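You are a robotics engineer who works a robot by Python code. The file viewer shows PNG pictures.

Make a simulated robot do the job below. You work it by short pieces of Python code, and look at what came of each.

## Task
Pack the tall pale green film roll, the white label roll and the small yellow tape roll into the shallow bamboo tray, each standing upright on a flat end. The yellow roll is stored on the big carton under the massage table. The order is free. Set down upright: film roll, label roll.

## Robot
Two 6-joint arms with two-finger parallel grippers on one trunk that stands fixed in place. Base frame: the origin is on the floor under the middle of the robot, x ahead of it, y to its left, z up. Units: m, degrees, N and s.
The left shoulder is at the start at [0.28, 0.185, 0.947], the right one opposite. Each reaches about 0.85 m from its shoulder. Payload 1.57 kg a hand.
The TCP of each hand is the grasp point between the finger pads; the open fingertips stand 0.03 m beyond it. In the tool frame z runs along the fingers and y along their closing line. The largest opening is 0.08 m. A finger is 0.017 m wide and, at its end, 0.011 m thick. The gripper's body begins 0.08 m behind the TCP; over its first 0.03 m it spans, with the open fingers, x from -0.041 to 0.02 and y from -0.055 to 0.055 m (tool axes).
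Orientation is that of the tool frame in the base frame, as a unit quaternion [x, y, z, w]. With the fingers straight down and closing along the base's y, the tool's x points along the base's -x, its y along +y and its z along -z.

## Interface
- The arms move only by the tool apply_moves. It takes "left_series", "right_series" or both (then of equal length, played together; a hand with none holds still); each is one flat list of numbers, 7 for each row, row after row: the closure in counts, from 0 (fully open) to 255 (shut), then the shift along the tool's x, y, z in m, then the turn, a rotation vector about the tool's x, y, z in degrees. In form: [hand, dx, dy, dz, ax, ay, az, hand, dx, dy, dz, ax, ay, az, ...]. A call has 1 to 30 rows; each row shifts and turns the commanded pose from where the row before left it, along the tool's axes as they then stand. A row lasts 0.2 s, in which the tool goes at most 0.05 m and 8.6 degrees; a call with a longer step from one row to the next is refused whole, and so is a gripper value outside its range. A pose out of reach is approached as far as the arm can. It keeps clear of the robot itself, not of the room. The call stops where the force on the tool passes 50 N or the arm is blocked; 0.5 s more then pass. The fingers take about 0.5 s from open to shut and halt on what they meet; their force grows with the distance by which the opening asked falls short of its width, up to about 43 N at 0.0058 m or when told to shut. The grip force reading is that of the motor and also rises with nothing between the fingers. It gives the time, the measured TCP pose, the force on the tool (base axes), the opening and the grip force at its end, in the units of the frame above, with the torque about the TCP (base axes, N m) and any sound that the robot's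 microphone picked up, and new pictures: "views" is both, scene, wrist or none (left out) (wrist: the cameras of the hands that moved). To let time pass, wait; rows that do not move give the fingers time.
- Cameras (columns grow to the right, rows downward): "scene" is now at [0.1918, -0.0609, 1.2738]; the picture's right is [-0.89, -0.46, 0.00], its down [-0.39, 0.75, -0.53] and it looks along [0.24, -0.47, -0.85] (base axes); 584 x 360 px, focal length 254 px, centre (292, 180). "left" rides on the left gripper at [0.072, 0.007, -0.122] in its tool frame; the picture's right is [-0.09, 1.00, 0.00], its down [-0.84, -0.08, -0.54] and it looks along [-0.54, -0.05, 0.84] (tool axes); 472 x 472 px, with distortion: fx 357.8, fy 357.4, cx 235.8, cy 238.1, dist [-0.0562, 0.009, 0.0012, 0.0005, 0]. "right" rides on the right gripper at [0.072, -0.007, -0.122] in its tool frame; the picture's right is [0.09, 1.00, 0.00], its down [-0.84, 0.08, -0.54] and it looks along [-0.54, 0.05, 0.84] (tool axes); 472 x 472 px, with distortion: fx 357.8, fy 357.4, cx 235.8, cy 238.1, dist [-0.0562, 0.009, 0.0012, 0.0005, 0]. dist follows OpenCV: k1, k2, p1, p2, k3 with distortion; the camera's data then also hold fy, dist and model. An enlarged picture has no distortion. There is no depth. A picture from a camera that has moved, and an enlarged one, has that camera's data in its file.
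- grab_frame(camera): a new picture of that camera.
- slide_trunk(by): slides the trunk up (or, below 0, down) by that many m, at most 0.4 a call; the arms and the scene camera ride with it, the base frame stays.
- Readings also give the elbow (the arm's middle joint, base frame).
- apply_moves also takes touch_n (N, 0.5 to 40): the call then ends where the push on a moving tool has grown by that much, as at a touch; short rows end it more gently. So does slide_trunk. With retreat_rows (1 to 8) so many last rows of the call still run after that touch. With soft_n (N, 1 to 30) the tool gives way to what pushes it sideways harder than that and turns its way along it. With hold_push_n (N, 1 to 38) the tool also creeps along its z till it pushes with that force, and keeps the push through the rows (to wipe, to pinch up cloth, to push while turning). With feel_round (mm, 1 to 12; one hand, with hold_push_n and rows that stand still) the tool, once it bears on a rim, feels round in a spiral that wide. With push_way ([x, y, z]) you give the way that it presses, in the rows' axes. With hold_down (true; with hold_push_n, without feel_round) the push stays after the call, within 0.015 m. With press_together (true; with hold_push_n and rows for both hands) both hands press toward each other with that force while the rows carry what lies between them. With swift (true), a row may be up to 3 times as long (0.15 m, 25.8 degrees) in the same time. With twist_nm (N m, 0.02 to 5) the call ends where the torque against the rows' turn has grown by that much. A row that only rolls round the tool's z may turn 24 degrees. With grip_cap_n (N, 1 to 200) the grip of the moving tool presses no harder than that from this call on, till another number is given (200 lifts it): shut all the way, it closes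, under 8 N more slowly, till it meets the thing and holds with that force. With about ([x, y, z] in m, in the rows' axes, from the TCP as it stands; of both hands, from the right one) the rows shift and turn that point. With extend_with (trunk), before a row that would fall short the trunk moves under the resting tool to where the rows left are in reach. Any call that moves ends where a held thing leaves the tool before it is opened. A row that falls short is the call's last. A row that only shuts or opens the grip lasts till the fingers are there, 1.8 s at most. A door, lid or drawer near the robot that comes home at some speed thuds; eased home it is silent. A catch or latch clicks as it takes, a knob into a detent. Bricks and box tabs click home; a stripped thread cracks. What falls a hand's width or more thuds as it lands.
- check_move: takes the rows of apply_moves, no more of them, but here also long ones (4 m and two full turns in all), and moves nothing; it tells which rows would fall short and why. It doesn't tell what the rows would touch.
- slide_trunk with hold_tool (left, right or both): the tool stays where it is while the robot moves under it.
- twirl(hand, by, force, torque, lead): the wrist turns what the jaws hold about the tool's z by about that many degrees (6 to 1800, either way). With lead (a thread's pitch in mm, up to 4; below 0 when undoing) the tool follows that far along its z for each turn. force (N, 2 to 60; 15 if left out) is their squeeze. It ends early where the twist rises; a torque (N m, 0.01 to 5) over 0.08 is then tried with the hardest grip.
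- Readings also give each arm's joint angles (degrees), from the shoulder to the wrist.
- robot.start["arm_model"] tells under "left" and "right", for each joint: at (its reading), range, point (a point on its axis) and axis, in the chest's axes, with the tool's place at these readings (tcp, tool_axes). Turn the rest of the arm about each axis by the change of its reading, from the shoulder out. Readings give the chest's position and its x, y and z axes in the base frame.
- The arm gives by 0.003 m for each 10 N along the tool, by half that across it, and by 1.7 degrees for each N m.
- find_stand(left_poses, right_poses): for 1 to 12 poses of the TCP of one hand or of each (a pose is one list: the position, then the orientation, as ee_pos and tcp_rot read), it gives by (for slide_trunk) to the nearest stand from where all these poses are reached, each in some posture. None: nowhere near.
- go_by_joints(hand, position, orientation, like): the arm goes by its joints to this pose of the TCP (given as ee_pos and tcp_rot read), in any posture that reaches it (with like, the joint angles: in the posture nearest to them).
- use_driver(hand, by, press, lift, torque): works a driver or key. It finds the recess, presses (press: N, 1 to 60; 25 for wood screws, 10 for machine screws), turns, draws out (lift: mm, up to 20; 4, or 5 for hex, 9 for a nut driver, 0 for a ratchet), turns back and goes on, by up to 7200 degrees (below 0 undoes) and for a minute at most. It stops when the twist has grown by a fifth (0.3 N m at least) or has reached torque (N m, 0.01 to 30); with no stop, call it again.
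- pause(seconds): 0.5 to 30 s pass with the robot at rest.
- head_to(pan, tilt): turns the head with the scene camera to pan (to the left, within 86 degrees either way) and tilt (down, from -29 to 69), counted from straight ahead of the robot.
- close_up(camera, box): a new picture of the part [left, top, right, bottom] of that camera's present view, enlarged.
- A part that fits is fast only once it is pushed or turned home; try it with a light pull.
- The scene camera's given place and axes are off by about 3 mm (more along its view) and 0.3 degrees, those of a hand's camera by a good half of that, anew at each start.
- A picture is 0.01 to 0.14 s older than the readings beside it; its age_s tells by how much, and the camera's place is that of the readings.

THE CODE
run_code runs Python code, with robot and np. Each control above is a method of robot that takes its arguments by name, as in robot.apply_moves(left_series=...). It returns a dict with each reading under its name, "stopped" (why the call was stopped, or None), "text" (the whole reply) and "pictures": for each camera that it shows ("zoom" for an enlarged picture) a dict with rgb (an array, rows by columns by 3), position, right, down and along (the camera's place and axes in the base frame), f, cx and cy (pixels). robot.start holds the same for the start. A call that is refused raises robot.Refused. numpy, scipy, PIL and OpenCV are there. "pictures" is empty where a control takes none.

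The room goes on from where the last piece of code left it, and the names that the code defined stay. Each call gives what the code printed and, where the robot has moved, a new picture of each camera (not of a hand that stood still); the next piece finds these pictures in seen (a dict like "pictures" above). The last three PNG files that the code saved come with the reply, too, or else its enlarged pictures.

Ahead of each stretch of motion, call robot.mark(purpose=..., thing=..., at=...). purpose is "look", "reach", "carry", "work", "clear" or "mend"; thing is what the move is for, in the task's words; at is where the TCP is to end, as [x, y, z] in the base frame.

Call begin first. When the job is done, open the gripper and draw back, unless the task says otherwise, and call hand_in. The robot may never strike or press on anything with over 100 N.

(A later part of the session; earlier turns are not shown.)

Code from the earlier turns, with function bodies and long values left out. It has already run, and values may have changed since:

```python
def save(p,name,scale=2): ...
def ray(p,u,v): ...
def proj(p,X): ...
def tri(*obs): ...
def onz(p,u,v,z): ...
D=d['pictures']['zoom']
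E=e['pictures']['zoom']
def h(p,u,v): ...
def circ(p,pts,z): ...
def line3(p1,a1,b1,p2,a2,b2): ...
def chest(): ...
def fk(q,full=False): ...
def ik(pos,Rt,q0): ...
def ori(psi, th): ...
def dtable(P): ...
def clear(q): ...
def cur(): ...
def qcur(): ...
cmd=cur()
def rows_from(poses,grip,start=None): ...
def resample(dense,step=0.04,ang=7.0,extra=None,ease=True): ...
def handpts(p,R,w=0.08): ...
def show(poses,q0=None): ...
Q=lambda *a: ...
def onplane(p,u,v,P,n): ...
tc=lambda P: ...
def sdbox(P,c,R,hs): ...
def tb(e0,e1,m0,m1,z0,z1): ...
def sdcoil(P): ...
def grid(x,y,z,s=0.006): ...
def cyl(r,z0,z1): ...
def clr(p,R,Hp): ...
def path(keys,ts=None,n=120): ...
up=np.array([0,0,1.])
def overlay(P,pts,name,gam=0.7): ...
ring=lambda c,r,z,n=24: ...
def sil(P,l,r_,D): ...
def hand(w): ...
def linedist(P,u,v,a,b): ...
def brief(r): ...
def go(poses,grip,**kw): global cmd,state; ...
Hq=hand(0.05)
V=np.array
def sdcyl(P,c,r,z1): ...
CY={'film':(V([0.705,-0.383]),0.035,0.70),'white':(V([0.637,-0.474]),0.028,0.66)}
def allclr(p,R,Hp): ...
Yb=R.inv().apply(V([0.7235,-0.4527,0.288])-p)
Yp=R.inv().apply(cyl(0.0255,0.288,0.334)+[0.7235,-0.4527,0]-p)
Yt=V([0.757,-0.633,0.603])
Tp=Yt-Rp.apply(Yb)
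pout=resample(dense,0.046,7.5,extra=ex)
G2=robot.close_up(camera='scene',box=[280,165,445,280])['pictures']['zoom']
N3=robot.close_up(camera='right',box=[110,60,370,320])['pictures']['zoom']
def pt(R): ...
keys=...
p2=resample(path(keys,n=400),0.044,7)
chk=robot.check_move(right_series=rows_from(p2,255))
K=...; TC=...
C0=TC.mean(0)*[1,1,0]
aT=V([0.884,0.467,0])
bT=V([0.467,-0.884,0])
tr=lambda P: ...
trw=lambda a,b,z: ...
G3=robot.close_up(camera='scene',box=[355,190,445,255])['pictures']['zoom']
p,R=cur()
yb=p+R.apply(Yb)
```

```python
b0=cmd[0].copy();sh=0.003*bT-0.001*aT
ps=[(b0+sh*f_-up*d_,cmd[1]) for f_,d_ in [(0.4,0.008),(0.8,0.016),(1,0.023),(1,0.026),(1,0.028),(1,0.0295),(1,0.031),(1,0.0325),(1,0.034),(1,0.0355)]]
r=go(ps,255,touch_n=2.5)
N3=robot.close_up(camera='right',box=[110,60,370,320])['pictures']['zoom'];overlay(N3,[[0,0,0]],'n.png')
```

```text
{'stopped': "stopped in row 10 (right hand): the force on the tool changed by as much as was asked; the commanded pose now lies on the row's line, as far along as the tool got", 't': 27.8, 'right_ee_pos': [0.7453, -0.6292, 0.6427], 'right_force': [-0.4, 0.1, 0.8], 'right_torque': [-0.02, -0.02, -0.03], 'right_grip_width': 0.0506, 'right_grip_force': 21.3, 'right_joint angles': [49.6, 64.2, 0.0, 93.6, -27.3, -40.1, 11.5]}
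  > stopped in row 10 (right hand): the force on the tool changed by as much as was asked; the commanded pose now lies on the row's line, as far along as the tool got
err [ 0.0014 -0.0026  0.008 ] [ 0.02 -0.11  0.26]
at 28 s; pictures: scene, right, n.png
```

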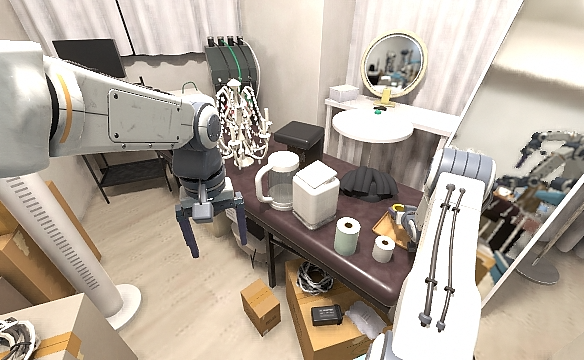

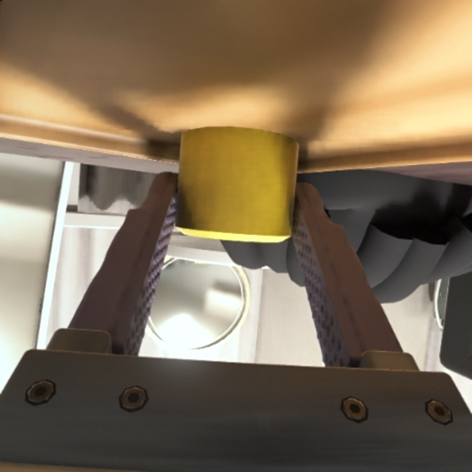

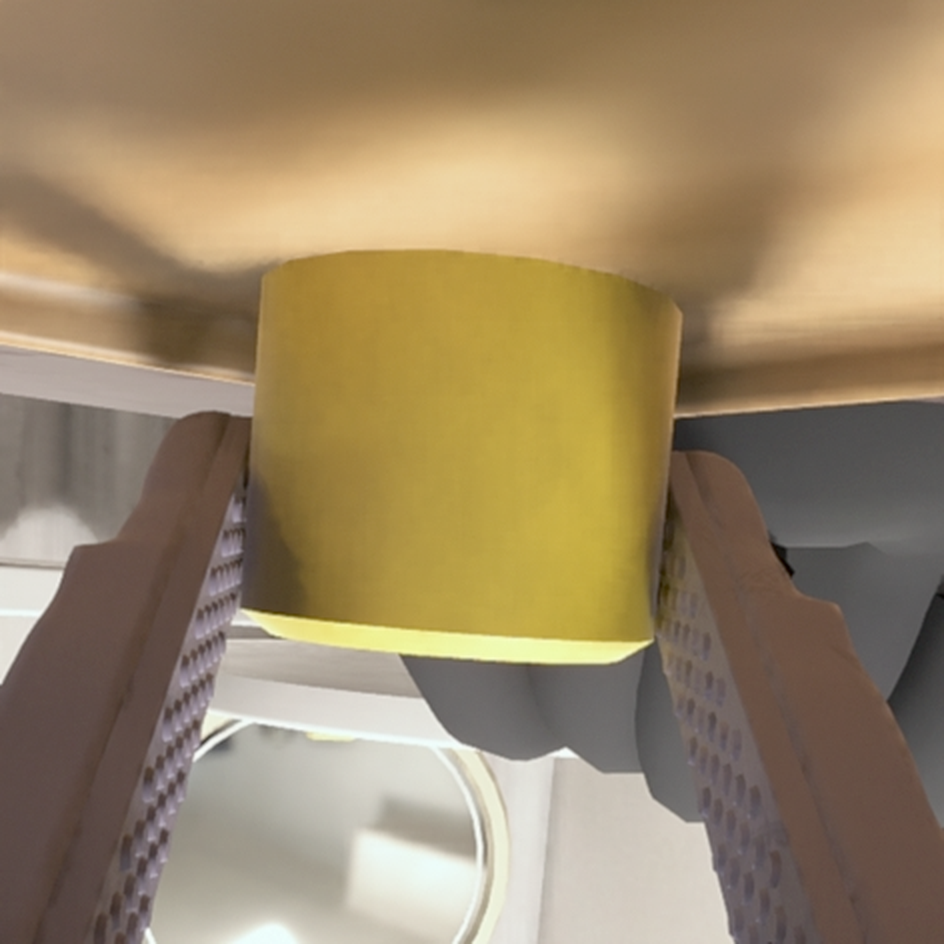

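```python
p,R=cur();yb=p+R.apply(Yb);print(yb,tr(yb))
cmd=(V([ps[-1][0][0],ps[-1][0][1],p[2]]),ps[-1][1])
CY['yellow']=(yb[:2],0.0255,0.65)
Gw=V([0.6365,-0.4743,0.638]);Rw=ori(-24,45);Tw=Gw-Rw.apply([0,0,0.012])
back=cmd[0]-cmd[1].apply([0,0,0.04])+up*0.012
prew=Tw-Rw.apply([0,0,0.07])
dense=path([(cmd[0],-30,29.5),(back,-30,30),(V([0.645,-0.54,0.715]),-27,38),(V([0.592,-0.472,0.708]),-24.5,44),(prew,-24,45)],n=300)
ex=[np.linalg.norm(dense[i+1][0]-dense[i][0])/np.interp(i,[0,50,100],[0.025,0.03,0.045]) for i in range(299)]
p3=resample(dense,0.04,7,extra=ex)
H8=hand(0.08)
for p_,R_ in p3: print(p_.round(3),allclr(p_,R_,H8))
show(p3+[(Tw,Rw)])
print(allclr(Tw,Rw,H8))
print(robot.check_move(right_series=rows_from(p3+[(Tw,Rw)],0))['text'])
```

```text
[ 0.75902976 -0.63866265  0.60351018] [0.0284 0.0485]
[ 0.738 -0.624  0.649] [('yellow', 12), ('pad', 27), ('white', 41)]
[ 0.726 -0.617  0.663] [('yellow', 14), ('pad', 41), ('white', 45)]
[ 0.708 -0.605  0.679] [('yellow', 28), ('white', 46), ('pad', 56)]
[ 0.687 -0.586  0.696] [('yellow', 53), ('white', 58), ('pad', 73)]
[ 0.664 -0.562  0.71 ] [('white', 53), ('yellow', 83), ('pad', 86)]
[ 0.641 -0.536  0.715] [('white', 37), ('film', 75), ('pad', 90)]
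[ 0.618 -0.509  0.713] [('white', 27), ('film', 63), ('pad', 87)]
[ 0.597 -0.48   0.71 ] [('white', 23), ('film', 53), ('pad', 83)]
[ 0.586 -0.459  0.702] [('white', 26), ('film', 48), ('pad', 75)]
[ 0.584 -0.451  0.696] [('white', 30), ('film', 47), ('pad', 69)]
[ 0.738 -0.624  0.649] [ 50.  62.  97. -27. -41.  11.] 0.0 [0.16  0.049] hand 0.027 elb [ 0.48 -0.42  1.02]
[ 0.726 -0.617  0.663] [ 51.  59. 101. -27. -42.  10.] 0.0 [0.174 0.063] hand 0.041 elb [ 0.47 -0.42  1.04]
[ 0.708 -0.605  0.679] [ 51.  55. 107. -27. -43.  10.] 0.0 [0.192 0.079] hand 0.056 elb [ 0.46 -0.41  1.06]
[ 0.687 -0.586  0.696] [ 52.  49. 114. -29. -43.   9.] 0.0 [0.217 0.096] hand 0.073 elb [ 0.45 -0.4   1.08]
[ 0.664 -0.562  0.71 ] [ 53.  43. 121. -32. -41.  10.] 0.0 [0.242 0.11 ] hand 0.086 elb [ 0.43 -0.39  1.11]
[ 0.641 -0.536  0.715] [ 53.  39. 127. -33. -40.   9.] 0.0 [0.257 0.115] hand 0.09 elb [ 0.42 -0.37  1.13]
[ 0.618 -0.509  0.713] [ 54.  36. 133. -33. -40.   8.] 0.0 [0.264 0.113] hand 0.087 elb [ 0.41 -0.36  1.14]
[ 0.597 -0.48   0.71 ] [ 54.  34. 139. -32. -41.   5.] 0.0 [0.27 0.11] hand 0.083 elb [ 0.41 -0.36  1.15]
[ 0.586 -0.459  0.702] [ 53.  34. 143. -30. -43.   2.] 0.0 [0.269 0.102] hand 0.075 elb [ 0.41 -0.35  1.15]
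[ 0.584 -0.451  0.696] [ 52.  35. 145. -28. -45.   0.] 0.0 [0.266 0.096] hand 0.069 elb [ 0.42 -0.36  1.15]
[ 0.629 -0.471  0.646] [ 48.  47. 133. -24. -45.   0.] 0.0 [0.207 0.046] hand 0.019 elb [ 0.46 -0.38  1.1 ]
[('white', 12), ('pad', 19), ('film', 25)]
every row is in reach
at 28 s; pictures: scene
```

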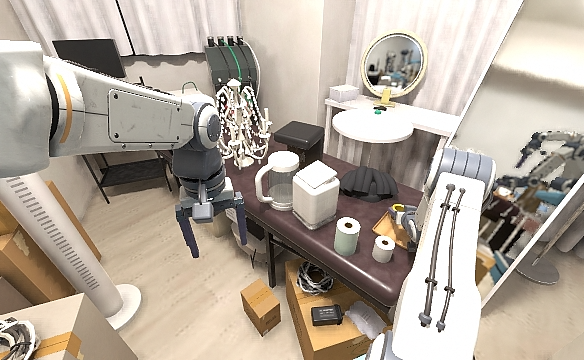

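```python
robot.mark(purpose='clear',thing='small yellow tape roll',at=[float(x) for x in p3[2][0]])
r=go([cmd]+p3[:3],0)
robot.mark(purpose='reach',thing='white label roll',at=[float(x) for x in Tw])
if r['stopped'] is None: r=go(p3[3:],0)
K=robot.grab_frame(camera='right')['pictures']['right']
overlay(K,np.vstack([ring(Gw,0.0277,0.659),ring(Gw,0.0277,0.599),ring([0.705,-0.383],0.035,0.699)]),'k.png',1)
G3=robot.close_up(camera='scene',box=[325,190,445,275])['pictures']['zoom']
overlay(G3,np.vstack([ring(yb,0.0235,yb[2]+0.046),ring(yb,0.0255,0.603)]),'g.png',1)
```

```text
{'stopped': None, 't': 29.4, 'right_ee_pos': [0.7073, -0.6065, 0.6774], 'right_force': [0.0, 0.9, 0.2], 'right_torque': [0.01, -0.04, 0.0], 'right_grip_width': 0.0796, 'right_grip_force': 0.0, 'right_joint angles': [51.5, 55.2, 0.0, 106.8, -27.6, -43.6, 9.5]}
err [-0.0012 -0.0013 -0.0012] [-0.22 -0.13  0.06]
{'stopped': None, 't': 31.4, 'right_ee_pos': [0.5849, -0.4488, 0.6943], 'right_force': [-0.1, -0.4, 0.9], 'right_torque': [0.01, 0.02, 0.01], 'right_grip_width': 0.0796, 'right_grip_force': 0.0, 'right_joint angles': [51.3, 35.5, 0.0, 144.6, -27.1, -45.0, -0.4]}
err [ 0.0014  0.0019 -0.0017] [-0.16  0.19  0.05]
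at 31 s; pictures: scene, right, k.png, g.png
```

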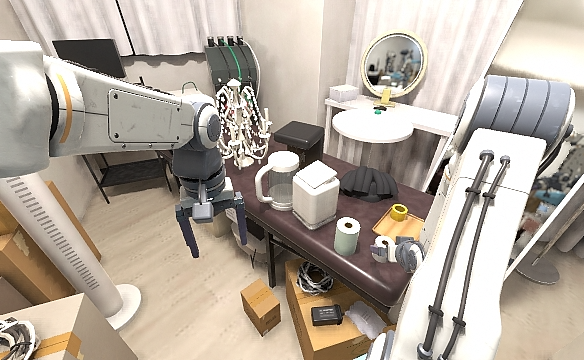

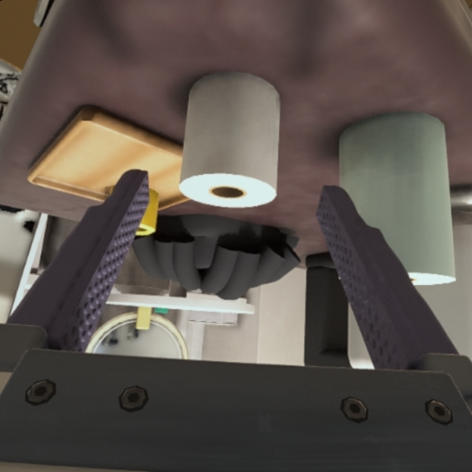

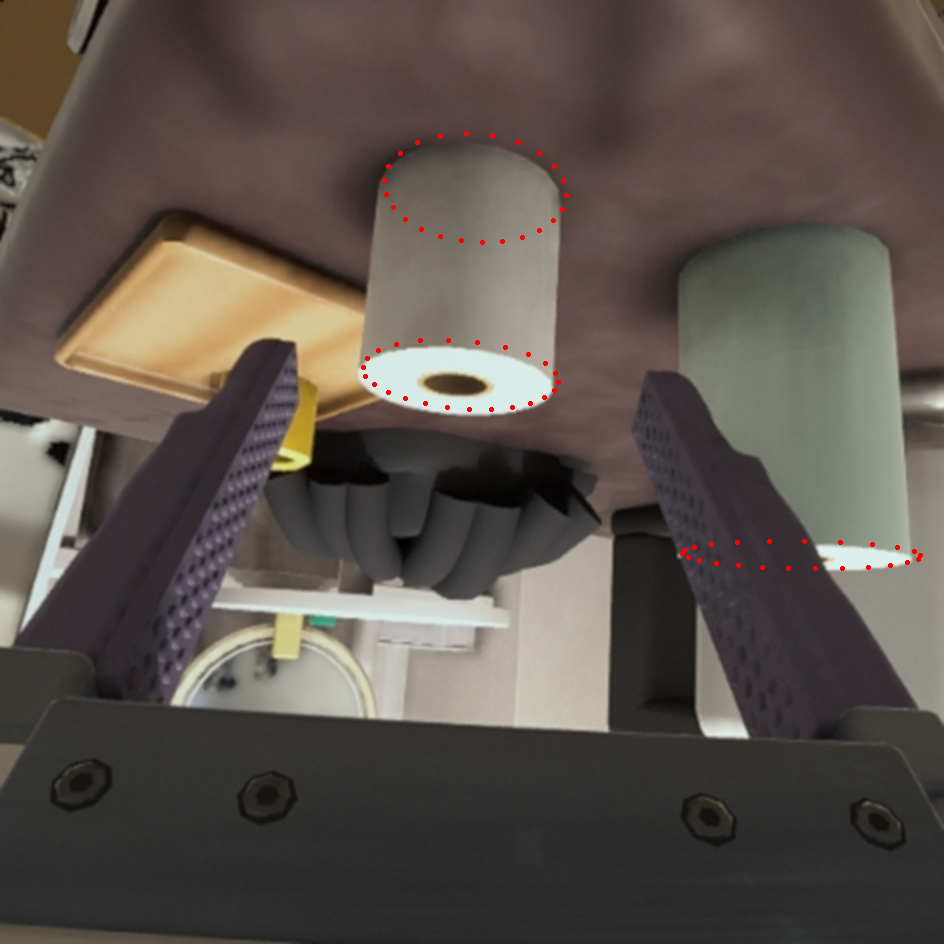

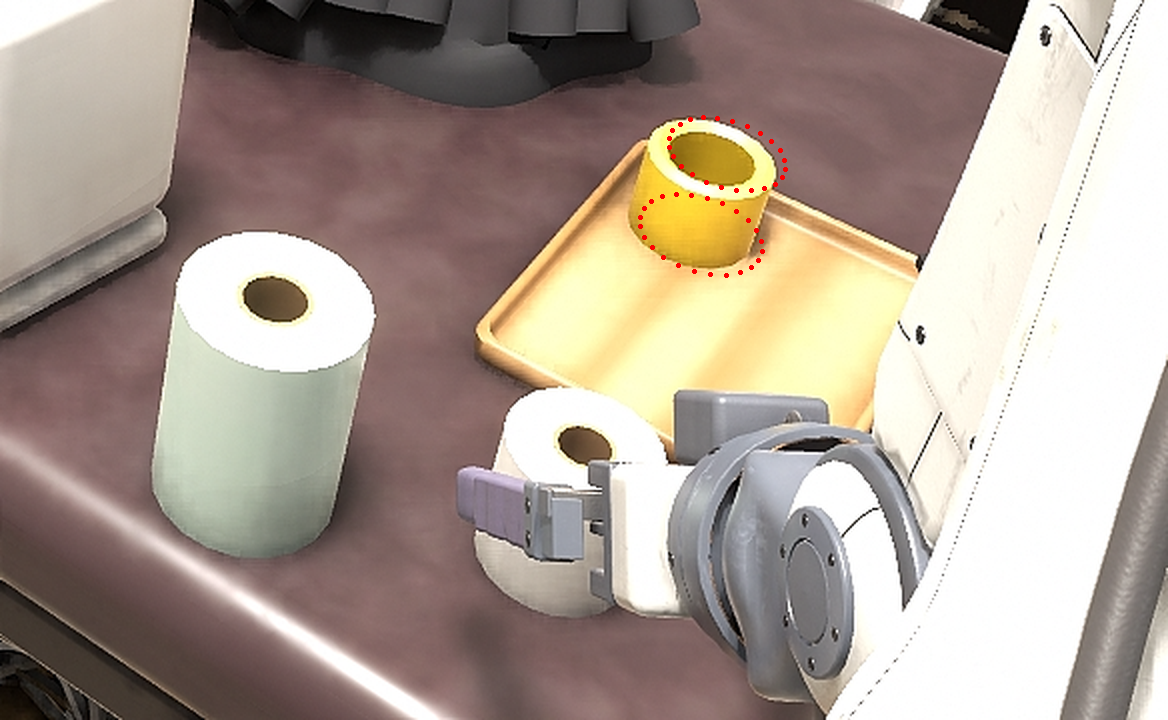

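```python
print('yellow scene',tr(onz(G3,712/2,158/2,0.6495)),'tri',tri(h(G3,712,158),h(K,272,457)))
wt=tri(h(K,455,384),h(D,237,340),h(G3,586,445));print(wt,sil(K,(359,372),(555,388),0.0555))
print('film',tri(h(G3,276,299),h(D,660,762),h(K,797,558)),sil(K,(679,285),(890,255),0.07))
Gw=V([0.6375,-0.4755,0.638]);Tw=Gw-Rw.apply([0,0,0.012])
p4=resample(path([(cmd[0],-24,45),(Tw,-24,45)]),0.02,7)
r=go(p4,0)
N=robot.close_up(camera='right',box=[110,60,370,320])['pictures']['zoom']
overlay(N,np.vstack([ring(Gw,0.0277,0.66),ring(Gw,0.0277,0.60)]),'n.png',1)
```

```text
yellow scene [0.032  0.0416] tri (array([ 0.7614, -0.6319,  0.647 ]), [0.0013, 0.0013])
(array([ 0.6363, -0.4746,  0.6602]), [0.0012, 0.0017, 0.0019]) [ 0.6361 -0.4751  0.6601]
film (array([ 0.7055, -0.3823,  0.6989]), [0.0017, 0.002, 0.0005]) [ 0.7095 -0.3848  0.5973]
{'stopped': None, 't': 32.9, 'right_ee_pos': [0.6305, -0.4732, 0.6452], 'right_force': [0.3, 0.1, 0.4], 'right_torque': [-0.01, -0.02, 0.01], 'right_grip_width': 0.0796, 'right_grip_force': 0.1, 'right_joint angles': [47.3, 47.0, 0.0, 132.4, -23.4, -44.3, 0.2]}
err [ 0.0008 -0.0012 -0.0013] [-0.12  0.18 -0.06]
at 33 s; pictures: scene, right, n.png
```

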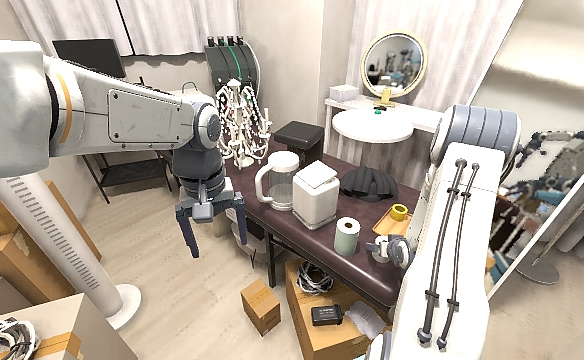

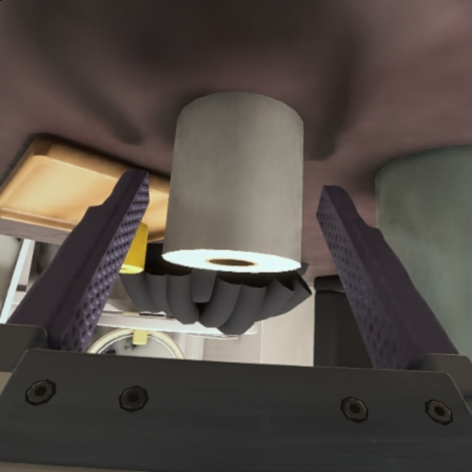

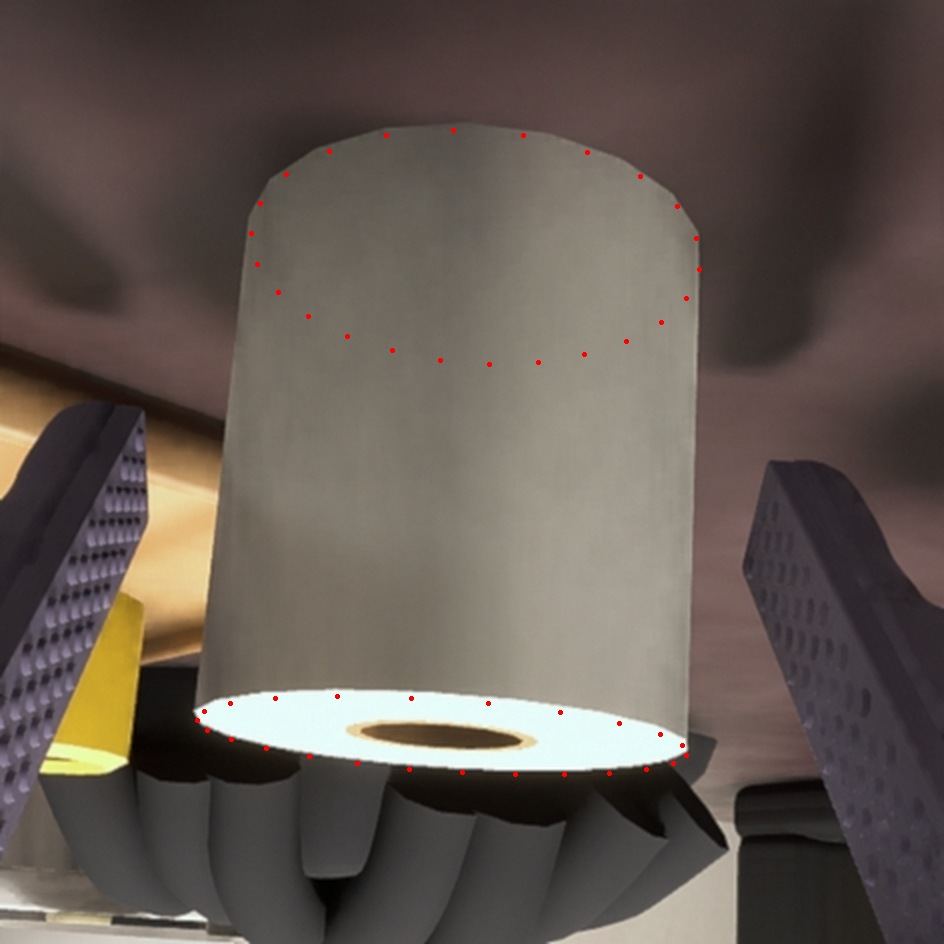

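```python
r=go([cmd],255,grip_cap_n=25)
N=robot.close_up(camera='right',box=[110,60,370,320])['pictures']['zoom']
overlay(N,np.vstack([ring(Gw,0.0277,0.66),ring(Gw,0.0277,0.60),ring(yb,0.0253,0.646)]),'n.png',1)
K=robot.close_up(camera='right',box=[0,110,180,290])['pictures']['zoom']
rect=lambda a,b,z:np.vstack([np.linspace(trw(*c1,z),trw(*c2,z),14) for c1,c2 in [((a,b),(a,-b)),((a,-b),(-a,-b)),((-a,-b),(-a,b)),((-a,b),(a,b))]])
overlay(K,np.vstack([rect(0.071,0.088,0.611),ring(yb,0.0253,0.646)]),'k.png',1)
```

```text
{'stopped': None, 't': 34.4, 'right_ee_pos': [0.6307, -0.4734, 0.6447], 'right_force': [0.7, 0.5, 0.2], 'right_torque': [0.0, -0.02, 0.03], 'right_grip_width': 0.0549, 'right_grip_force': 25.2, 'right_joint angles': [47.3, 47.1, 0.0, 132.3, -23.4, -44.3, 0.2]}
err [ 0.001  -0.0014 -0.0018] [-0.12  0.18 -0.06]
at 34 s; pictures: scene, right, n.png, k.png
```

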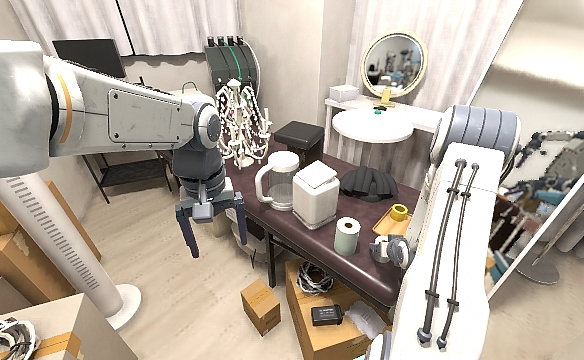

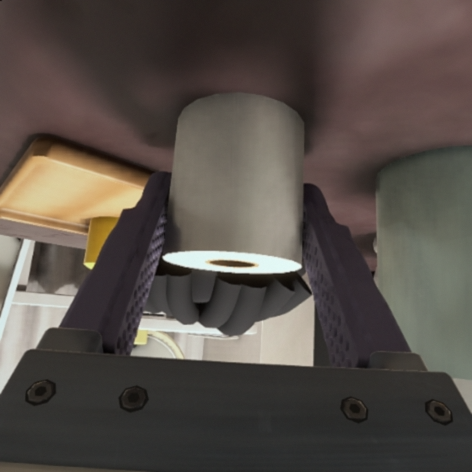

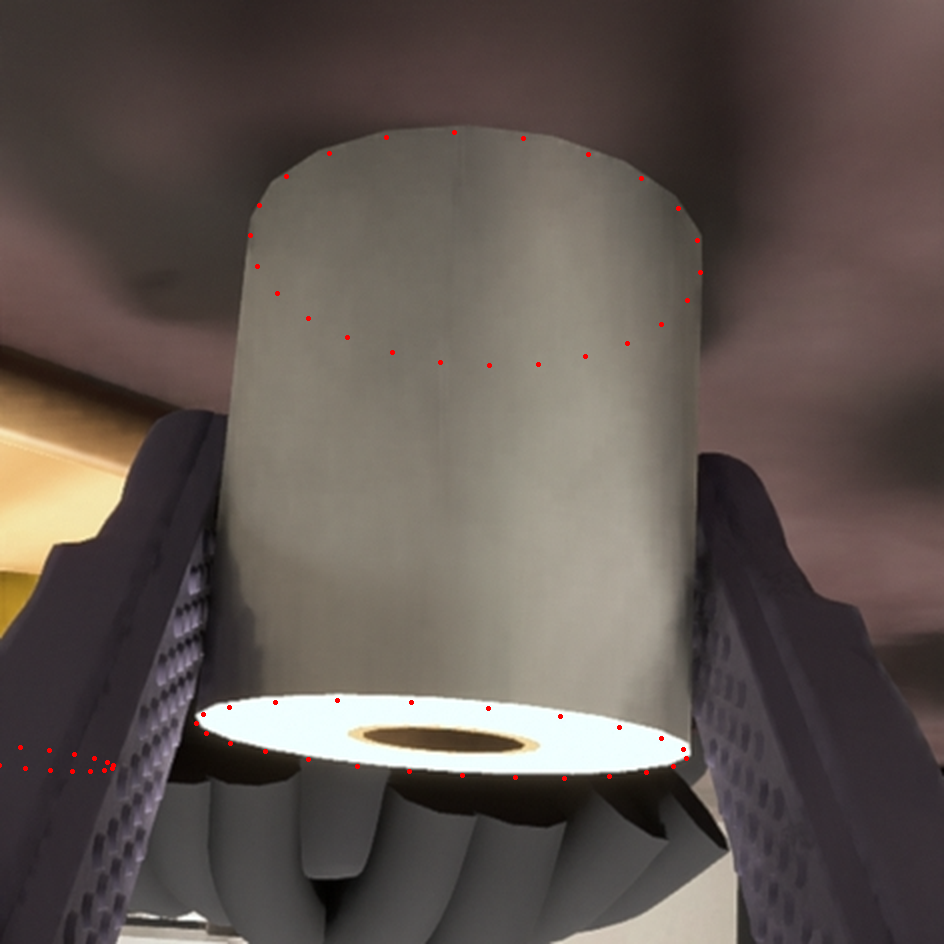

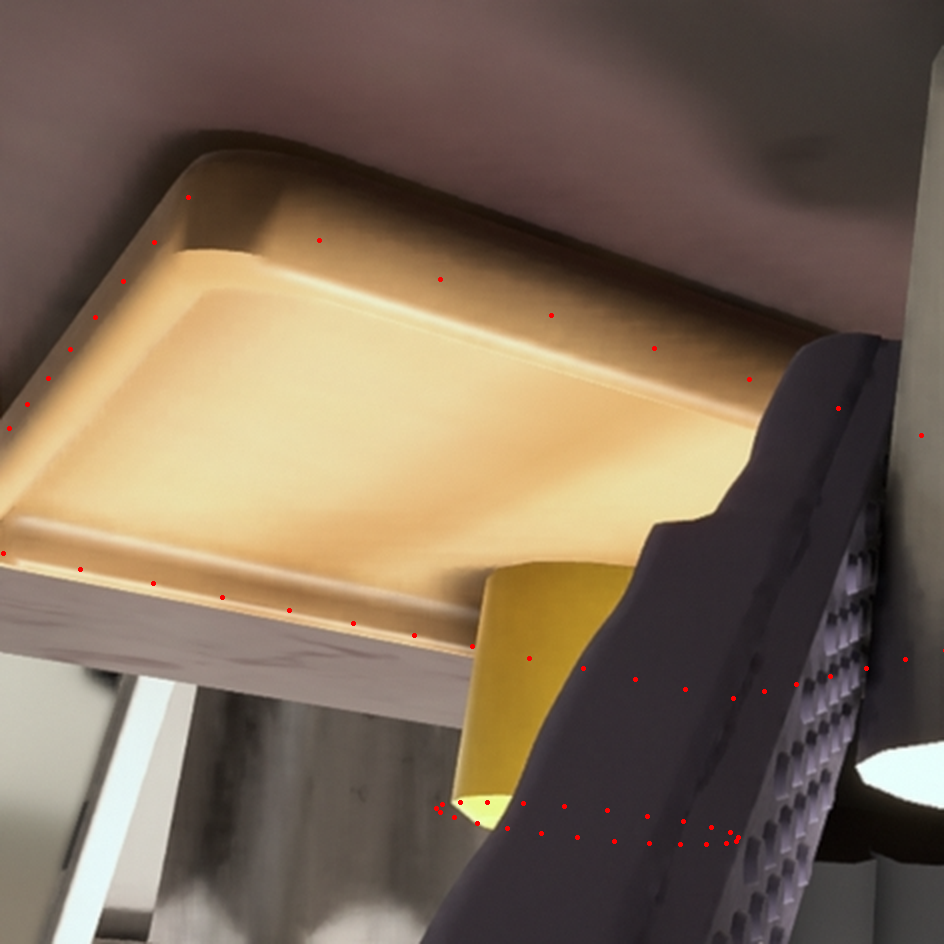

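```python
p,R=cur();Wb=R.inv().apply(V([0.6372,-0.4755,0.5995])-p);Wb[1]=0.0003;print(Wb)
CY['yellow']=(V([0.7605,-0.635]),0.0255,0.65);CY.pop('white')
Wt=trw(-0.0275,0.021,0.6035);Rp=ori(-18,45);Tp=Wt-Rp.apply(Wb);print(Wt,Tp)
Wp=R.inv().apply(cyl(0.0277,0.5995,0.66)+[0.6372,-0.4755,0]-p)
dense=path([(cmd[0],-24,45),(cmd[0]+[0.003,-0.008,0.03],-24,45),((cmd[0]+Tp)/2+up*0.048,-21,45),(Tp+[-0.004,0.009,0.035],-18,45),(Tp+up*0.016,-18,45)],n=300)
p5=resample(dense,0.028,7)
for p_,R_ in p5+[(Tp,Rp)]: print(p_.round(3),allclr(p_,R_,hand(0.07)),allclr(p_,R_,Wp)[:2])
show(p5[-2:]+[(Tp,Rp)])
chk=robot.check_move(right_series=rows_from(p5+[(Tp,Rp)],255));print(chk['text'])
robot.mark(purpose='carry',thing='white label roll',at=[float(x) for x in Tp])
if 'every row' in chk['text']:
    r=go(p5,255)
    p,R=cur();wb=p+R.apply(Wb);print(wb,tr(wb))
    K=robot.grab_frame(camera='right')['pictures']['right']
    overlay(K,np.vstack([rect(0.069,0.086,0.614)[np.r_[0:12,32:56]],ring(wb,0.0277,wb[2]),ring(wb,0.0277,0.6035)]),'k.png',1)
    G3=robot.close_up(camera='scene',box=[355,190,445,255])['pictures']['zoom'];save(G3,'g.png')
```

```text
[0.0270816  0.0003     0.03681734]
[ 0.696747  -0.6404065  0.6035   ] [ 0.69010702 -0.63856448  0.64868338]
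[ 0.63  -0.473  0.657] [('pad', 30), ('film', 30), ('rail', 131)] [('pad', 12), ('film', 52)]
[ 0.633 -0.48   0.677] [('film', 34), ('pad', 49), ('yellow', 134)] [('pad', 31), ('film', 56)]
[ 0.641 -0.502  0.688] [('film', 49), ('pad', 61), ('yellow', 115)] [('pad', 42), ('film', 72)]
[ 0.65  -0.527  0.693] [('pad', 66), ('film', 68), ('yellow', 96)] [('pad', 48), ('film', 91)]
[ 0.659 -0.552  0.696] [('pad', 68), ('yellow', 79), ('film', 88)] [('pad', 50), ('yellow', 72)]
[ 0.667 -0.577  0.695] [('yellow', 63), ('pad', 68), ('film', 109)] [('pad', 49), ('yellow', 50)]
[ 0.676 -0.601  0.692] [('yellow', 52), ('pad', 65), ('film', 131)] [('yellow', 31), ('pad', 46)]
[ 0.685 -0.626  0.686] [('yellow', 34), ('pad', 58), ('film', 150)] [('yellow', 16), ('pad', 40)]
[ 0.689 -0.636  0.672] [('yellow', 18), ('pad', 45), ('film', 157)] [('yellow', 12), ('pad', 27)]
[ 0.69  -0.639  0.665] [('yellow', 14), ('pad', 37), ('film', 158)] [('yellow', 11), ('pad', 19)]
[ 0.69  -0.639  0.649] [('yellow', 14), ('pad', 21), ('film', 158)] [('pad', 3), ('yellow', 11)]
[ 0.689 -0.636  0.672] [ 57.  55.  92. -80. -27.  49.] 0.0 [0.236 0.072] hand 0.045 elb [ 0.44 -0.43  1.06]
[ 0.69  -0.639  0.665] [ 58.  56.  91. -80. -27.  48.] 0.0 [0.229 0.065] hand 0.037 elb [ 0.44 -0.43  1.05]
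[ 0.69  -0.639  0.649] [ 58.  58.  91. -77. -27.  45.] 0.0 [0.213 0.049] hand 0.021 elb [ 0.44 -0.44  1.04]
every row is in reach
{'stopped': None, 't': 36.9, 'right_ee_pos': [0.6901, -0.6391, 0.6646], 'right_force': [-0.3, -0.2, -1.0], 'right_torque': [0.04, 0.04, -0.01], 'right_grip_width': 0.0549, 'right_grip_force': 25.0, 'right_joint angles': [57.3, 56.4, 0.0, 91.0, -79.7, -26.9, 48.3]}
err [-0.     -0.0005 -0.0001] [-0.18  0.16 -0.14]
[ 0.69661291 -0.64110264  0.61940496] [-0.0279  0.0215]
at 37 s; pictures: scene, right, k.png, g.png
```

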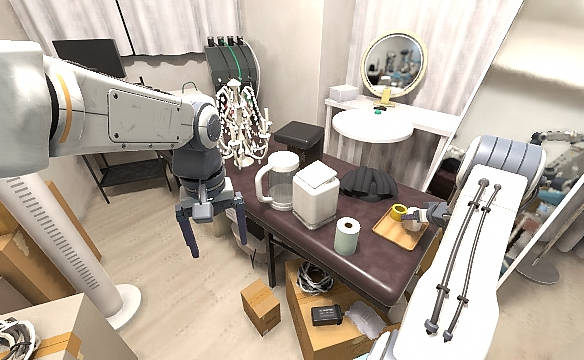

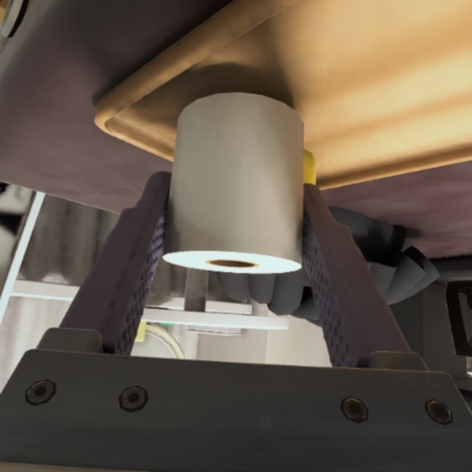

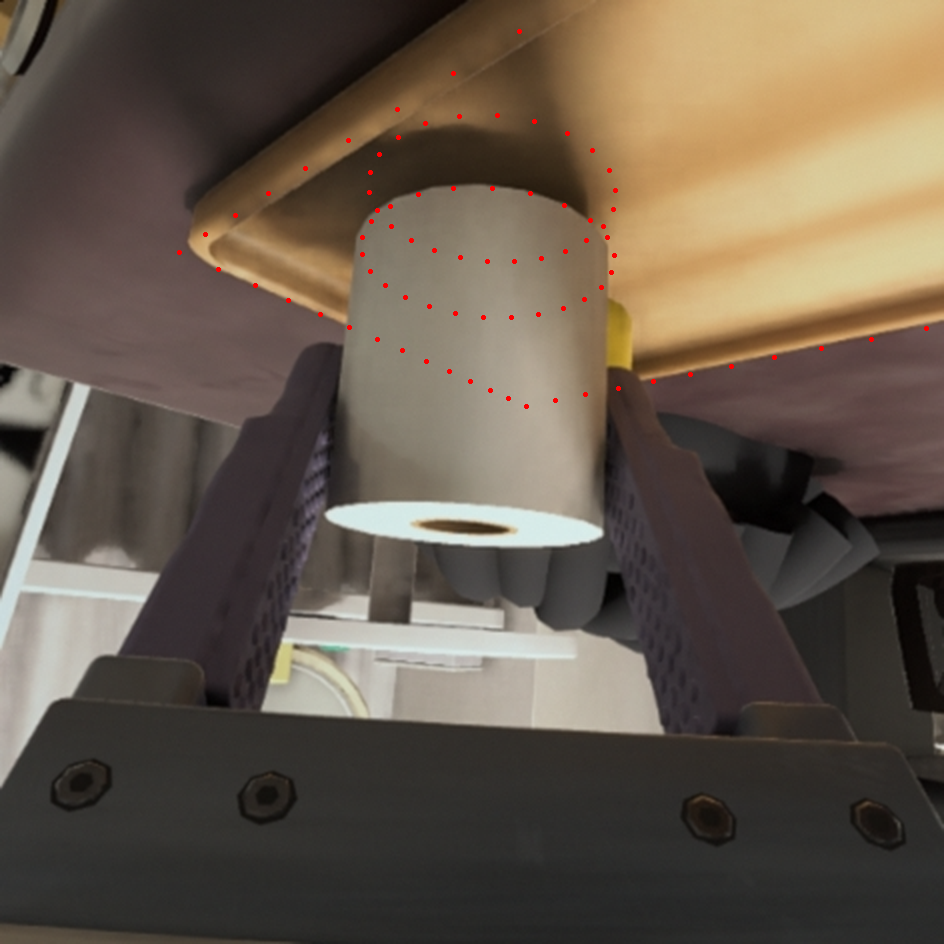

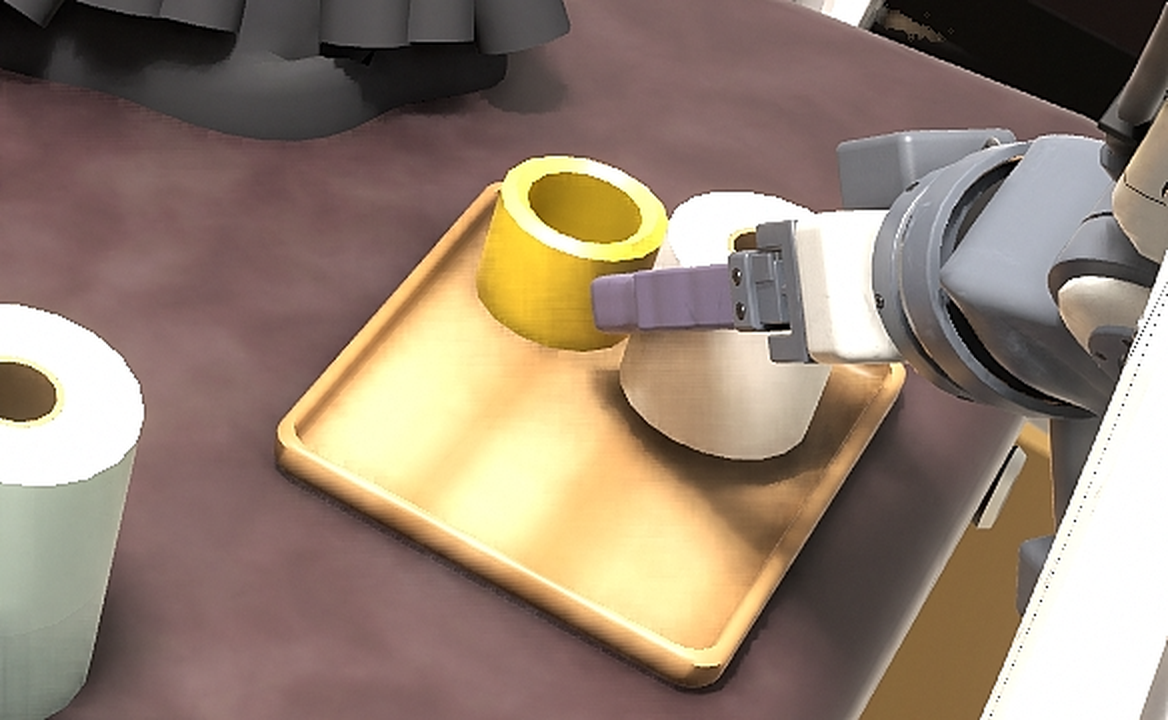

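```python
print([tr(onz(K,u/2,v/2,0.613)) for u,v in [(420,105),(590,4),(230,243)]])
b0=cmd[0].copy()
ps=[(b0-up*d_,cmd[1]) for d_ in [0.006,0.011,0.014,0.016,0.018,0.0195,0.021,0.0225]]
r=go(ps,255,touch_n=3)
p,R=cur();wb=p+R.apply(Wb);print(wb,tr(wb))
G3=robot.close_up(camera='scene',box=[355,190,445,255])['pictures']['zoom'];save(G3,'g.png')
```

```text
[array([-0.0666,  0.0037]), array([-0.0661, -0.0299]), array([-0.0626,  0.0732])]
{'stopped': "stopped in row 6 (right hand): the force on the tool changed by as much as was asked; the commanded pose now lies on the row's line, as far along as the tool got", 't': 38.5, 'right_ee_pos': [0.6903, -0.6395, 0.6508], 'right_force': [-0.5, -0.1, 0.4], 'right_torque': [0.04, -0.01, 0.01], 'right_grip_width': 0.0549, 'right_grip_force': 25.3, 'right_joint angles': [57.4, 58.4, 0.0, 90.2, -77.6, -27.1, 45.9]}
  > stopped in row 6 (right hand): the force on the tool changed by as much as was asked; the commanded pose now lies on the row's line, as far along as the tool got
err [ 0.0002 -0.0009  0.0086] [-0.11  0.25  0.  ]
[ 0.6967427  -0.64142516  0.60559154] [-0.028   0.0219]
at 39 s; pictures: scene, right, g.png
```

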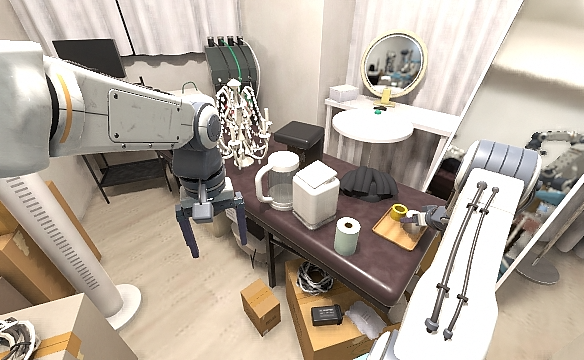

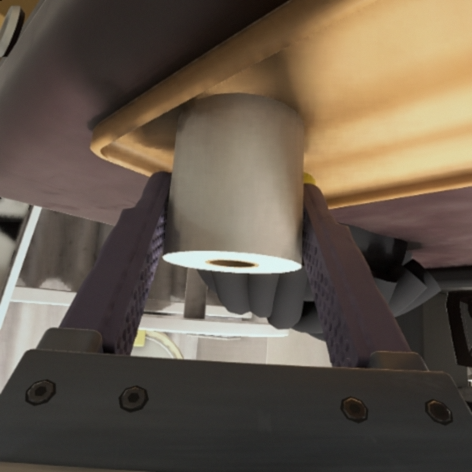

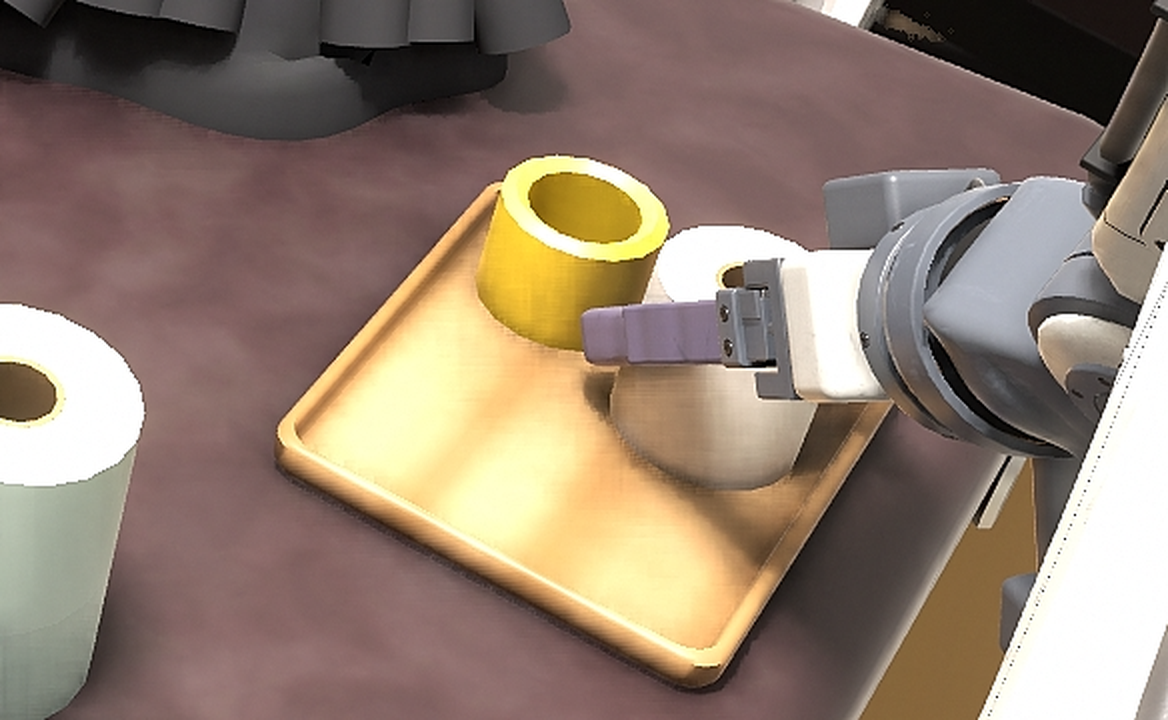

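```python
cmd=(V([ps[-1][0][0],ps[-1][0][1],p[2]]),ps[-1][1])
CY['white']=(wb[:2],0.0277,0.666)
Gf=V([0.7058,-0.383,0.668]);Rf=ori(-32,45);Tf=Gf-Rf.apply([0,0,0.010])
back=cmd[0]-cmd[1].apply([0,0,0.045])+up*0.008
pref=Tf-Rf.apply([0,0,0.07])
dense=path([(cmd[0],-18,45),(back,-18,45),(V([0.648,-0.54,0.735]),-22,46),(V([0.644,-0.40,0.745]),-30,48),(pref,-32,48)],n=300)
ex=[np.linalg.norm(dense[i+1][0]-dense[i][0])/np.interp(i,[0,40,80],[0.025,0.03,0.046]) for i in range(299)]
p6=resample(dense,0.046,7,extra=ex)
for p_,R_ in p6+[(Tf,Rf)]: print(p_.round(3),allclr(p_,R_,H8))
show(p6+[(Tf,Rf)])
chk=robot.check_move(right_series=rows_from(p6+[(Tf,Rf)],0));print(chk['text'])
```

```text
[ 0.684 -0.638  0.658] [('white', 11), ('yellow', 21), ('pad', 31)]
[ 0.671 -0.636  0.673] [('white', 10), ('yellow', 34), ('pad', 46)]
[ 0.658 -0.626  0.695] [('white', 17), ('yellow', 57), ('pad', 67)]
[ 0.652 -0.597  0.716] [('white', 28), ('yellow', 87), ('pad', 89)]
[ 0.649 -0.557  0.731] [('white', 50), ('film', 94), ('yellow', 103)]
[ 0.647 -0.515  0.738] [('film', 61), ('white', 78), ('pad', 110)]
[ 0.645 -0.473  0.742] [('film', 26), ('white', 111), ('pad', 114)]
[ 0.644 -0.431  0.744] [('film', 16), ('pad', 116), ('white', 148)]
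[ 0.645 -0.389  0.743] [('film', 15), ('pad', 115), ('white', 185)]
[ 0.654 -0.363  0.731] [('film', 14), ('pad', 103), ('rail', 203)]
[ 0.658 -0.353  0.725] [('film', 16), ('pad', 97), ('rail', 197)]
[ 0.7   -0.379  0.675] [('film', 5), ('pad', 48), ('rail', 148)]
[ 0.684 -0.638  0.658] [ 58.  57.  92. -78. -28.  46.] 0.0 [0.223 0.058] hand 0.031 elb [ 0.44 -0.43  1.05]
[ 0.671 -0.636  0.673] [ 59.  54.  95. -79. -28.  46.] 0.0 [0.24  0.073] hand 0.046 elb [ 0.43 -0.43  1.06]
[ 0.658 -0.626  0.695] [ 60.  49. 100. -80. -29.  46.] 0.0 [0.263 0.095] hand 0.067 elb [ 0.42 -0.42  1.09]
[ 0.652 -0.597  0.716] [ 58.  43. 108. -74. -28.  42.] 0.0 [0.282 0.116] hand 0.089 elb [ 0.41 -0.4   1.11]
[ 0.649 -0.557  0.731] [ 55.  37. 117. -62. -26.  34.] 0.0 [0.295 0.131] hand 0.104 elb [ 0.41 -0.37  1.14]
[ 0.647 -0.515  0.738] [ 50.  32. 125. -47. -25.  24.] 0.0 [0.301 0.138] hand 0.11 elb [ 0.41 -0.34  1.16]
[ 0.645 -0.473  0.742] [ 44.  28. 132. -31. -25.  14.] 0.0 [0.307 0.142] hand 0.114 elb [ 0.41 -0.32  1.17]
[ 0.644 -0.431  0.744] [ 37.  25. 138. -14. -26.   6.] 0.0 [0.316 0.144] hand 0.116 elb [ 0.42 -0.29  1.18]
[ 0.645 -0.389  0.743] [ 29.  23. 143.   3. -28.  -1.] 0.0 [0.324 0.143] hand 0.115 elb [ 0.42 -0.26  1.19]
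[ 0.654 -0.363  0.731] [ 22.  26. 144.  12. -32.  -3.] 0.0 [0.319 0.131] hand 0.103 elb [ 0.44 -0.25  1.18]
[ 0.658 -0.353  0.725] [ 20.  27. 143.  15. -33.  -4.] 0.0 [0.315 0.125] hand 0.097 elb [ 0.45 -0.25  1.17]
[ 0.7   -0.379  0.675] [ 21.  41. 134.  12. -40.  -1.] 0.0 [0.249 0.075] hand 0.048 elb [ 0.51 -0.27  1.12]
every row is in reach
at 39 s; pictures: scene
```

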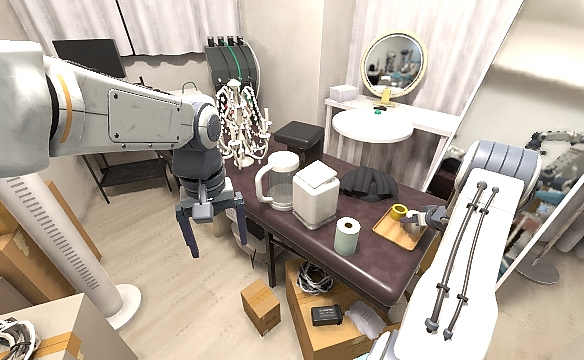

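```python
Rf=ori(-32,48);Tf=Gf-Rf.apply([0,0,0.010]);pref=Tf-Rf.apply([0,0,0.07])
dense=path([(cmd[0],-18,45),(back,-18,45),(V([0.648,-0.54,0.742]),-22,46),(V([0.644,-0.39,0.756]),-30,48),(pref,-32,48)],n=300)
ex=[np.linalg.norm(dense[i+1][0]-dense[i][0])/np.interp(i,[0,40,80],[0.025,0.03,0.046]) for i in range(299)]
p6=resample(dense,0.046,7,extra=ex)
print([allclr(p_,R_,H8)[0] for p_,R_ in p6])
robot.mark(purpose='clear',thing='white label roll',at=[float(x) for x in p6[2][0]])
r=go([cmd]+p6[:3],0)
robot.mark(purpose='reach',thing='tall pale green film roll',at=[float(x) for x in Tf])
if r['stopped'] is None: r=go(p6[3:],0)
N=robot.close_up(camera='right',box=[100,30,370,300])['pictures']['zoom']
overlay(N,np.vstack([ring(Gf,0.035,0.70),ring(Gf,0.035,0.60)]),'n.png',1)
G3=robot.close_up(camera='scene',box=[355,190,445,255])['pictures']['zoom']
overlay(G3,ring(trw(0.019,-0.036,0),0.035,0.6045),'g.png',1)
```

```text
[('white', 11), ('white', 10), ('white', 17), ('white', 31), ('white', 56), ('film', 61), ('film', 30), ('film', 27), ('film', 27), ('film', 17), ('film', 17)]
{'stopped': None, 't': 40.1, 'right_ee_pos': [0.6578, -0.6265, 0.6952], 'right_force': [0.6, 0.0, 0.3], 'right_torque': [-0.01, 0.03, -0.03], 'right_grip_width': 0.0798, 'right_grip_force': 0.1, 'right_joint angles': [59.8, 49.0, 0.0, 99.9, -79.3, -28.4, 45.5]}
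err [-0.0003 -0.001  -0.0008] [-0.23  0.15  0.01]
{'stopped': None, 't': 42.1, 'right_ee_pos': [0.6598, -0.3537, 0.7266], 'right_force': [-0.6, 0.9, 0.1], 'right_torque': [0.01, -0.02, -0.01], 'right_grip_width': 0.0798, 'right_grip_force': 0.0, 'right_joint angles': [19.5, 27.0, 0.0, 142.6, 16.2, -31.7, -4.8]}
err [-0.0006  0.0009 -0.0009] [-0.13  0.38  0.21]
at 42 s; pictures: scene, right, n.png, g.png
```

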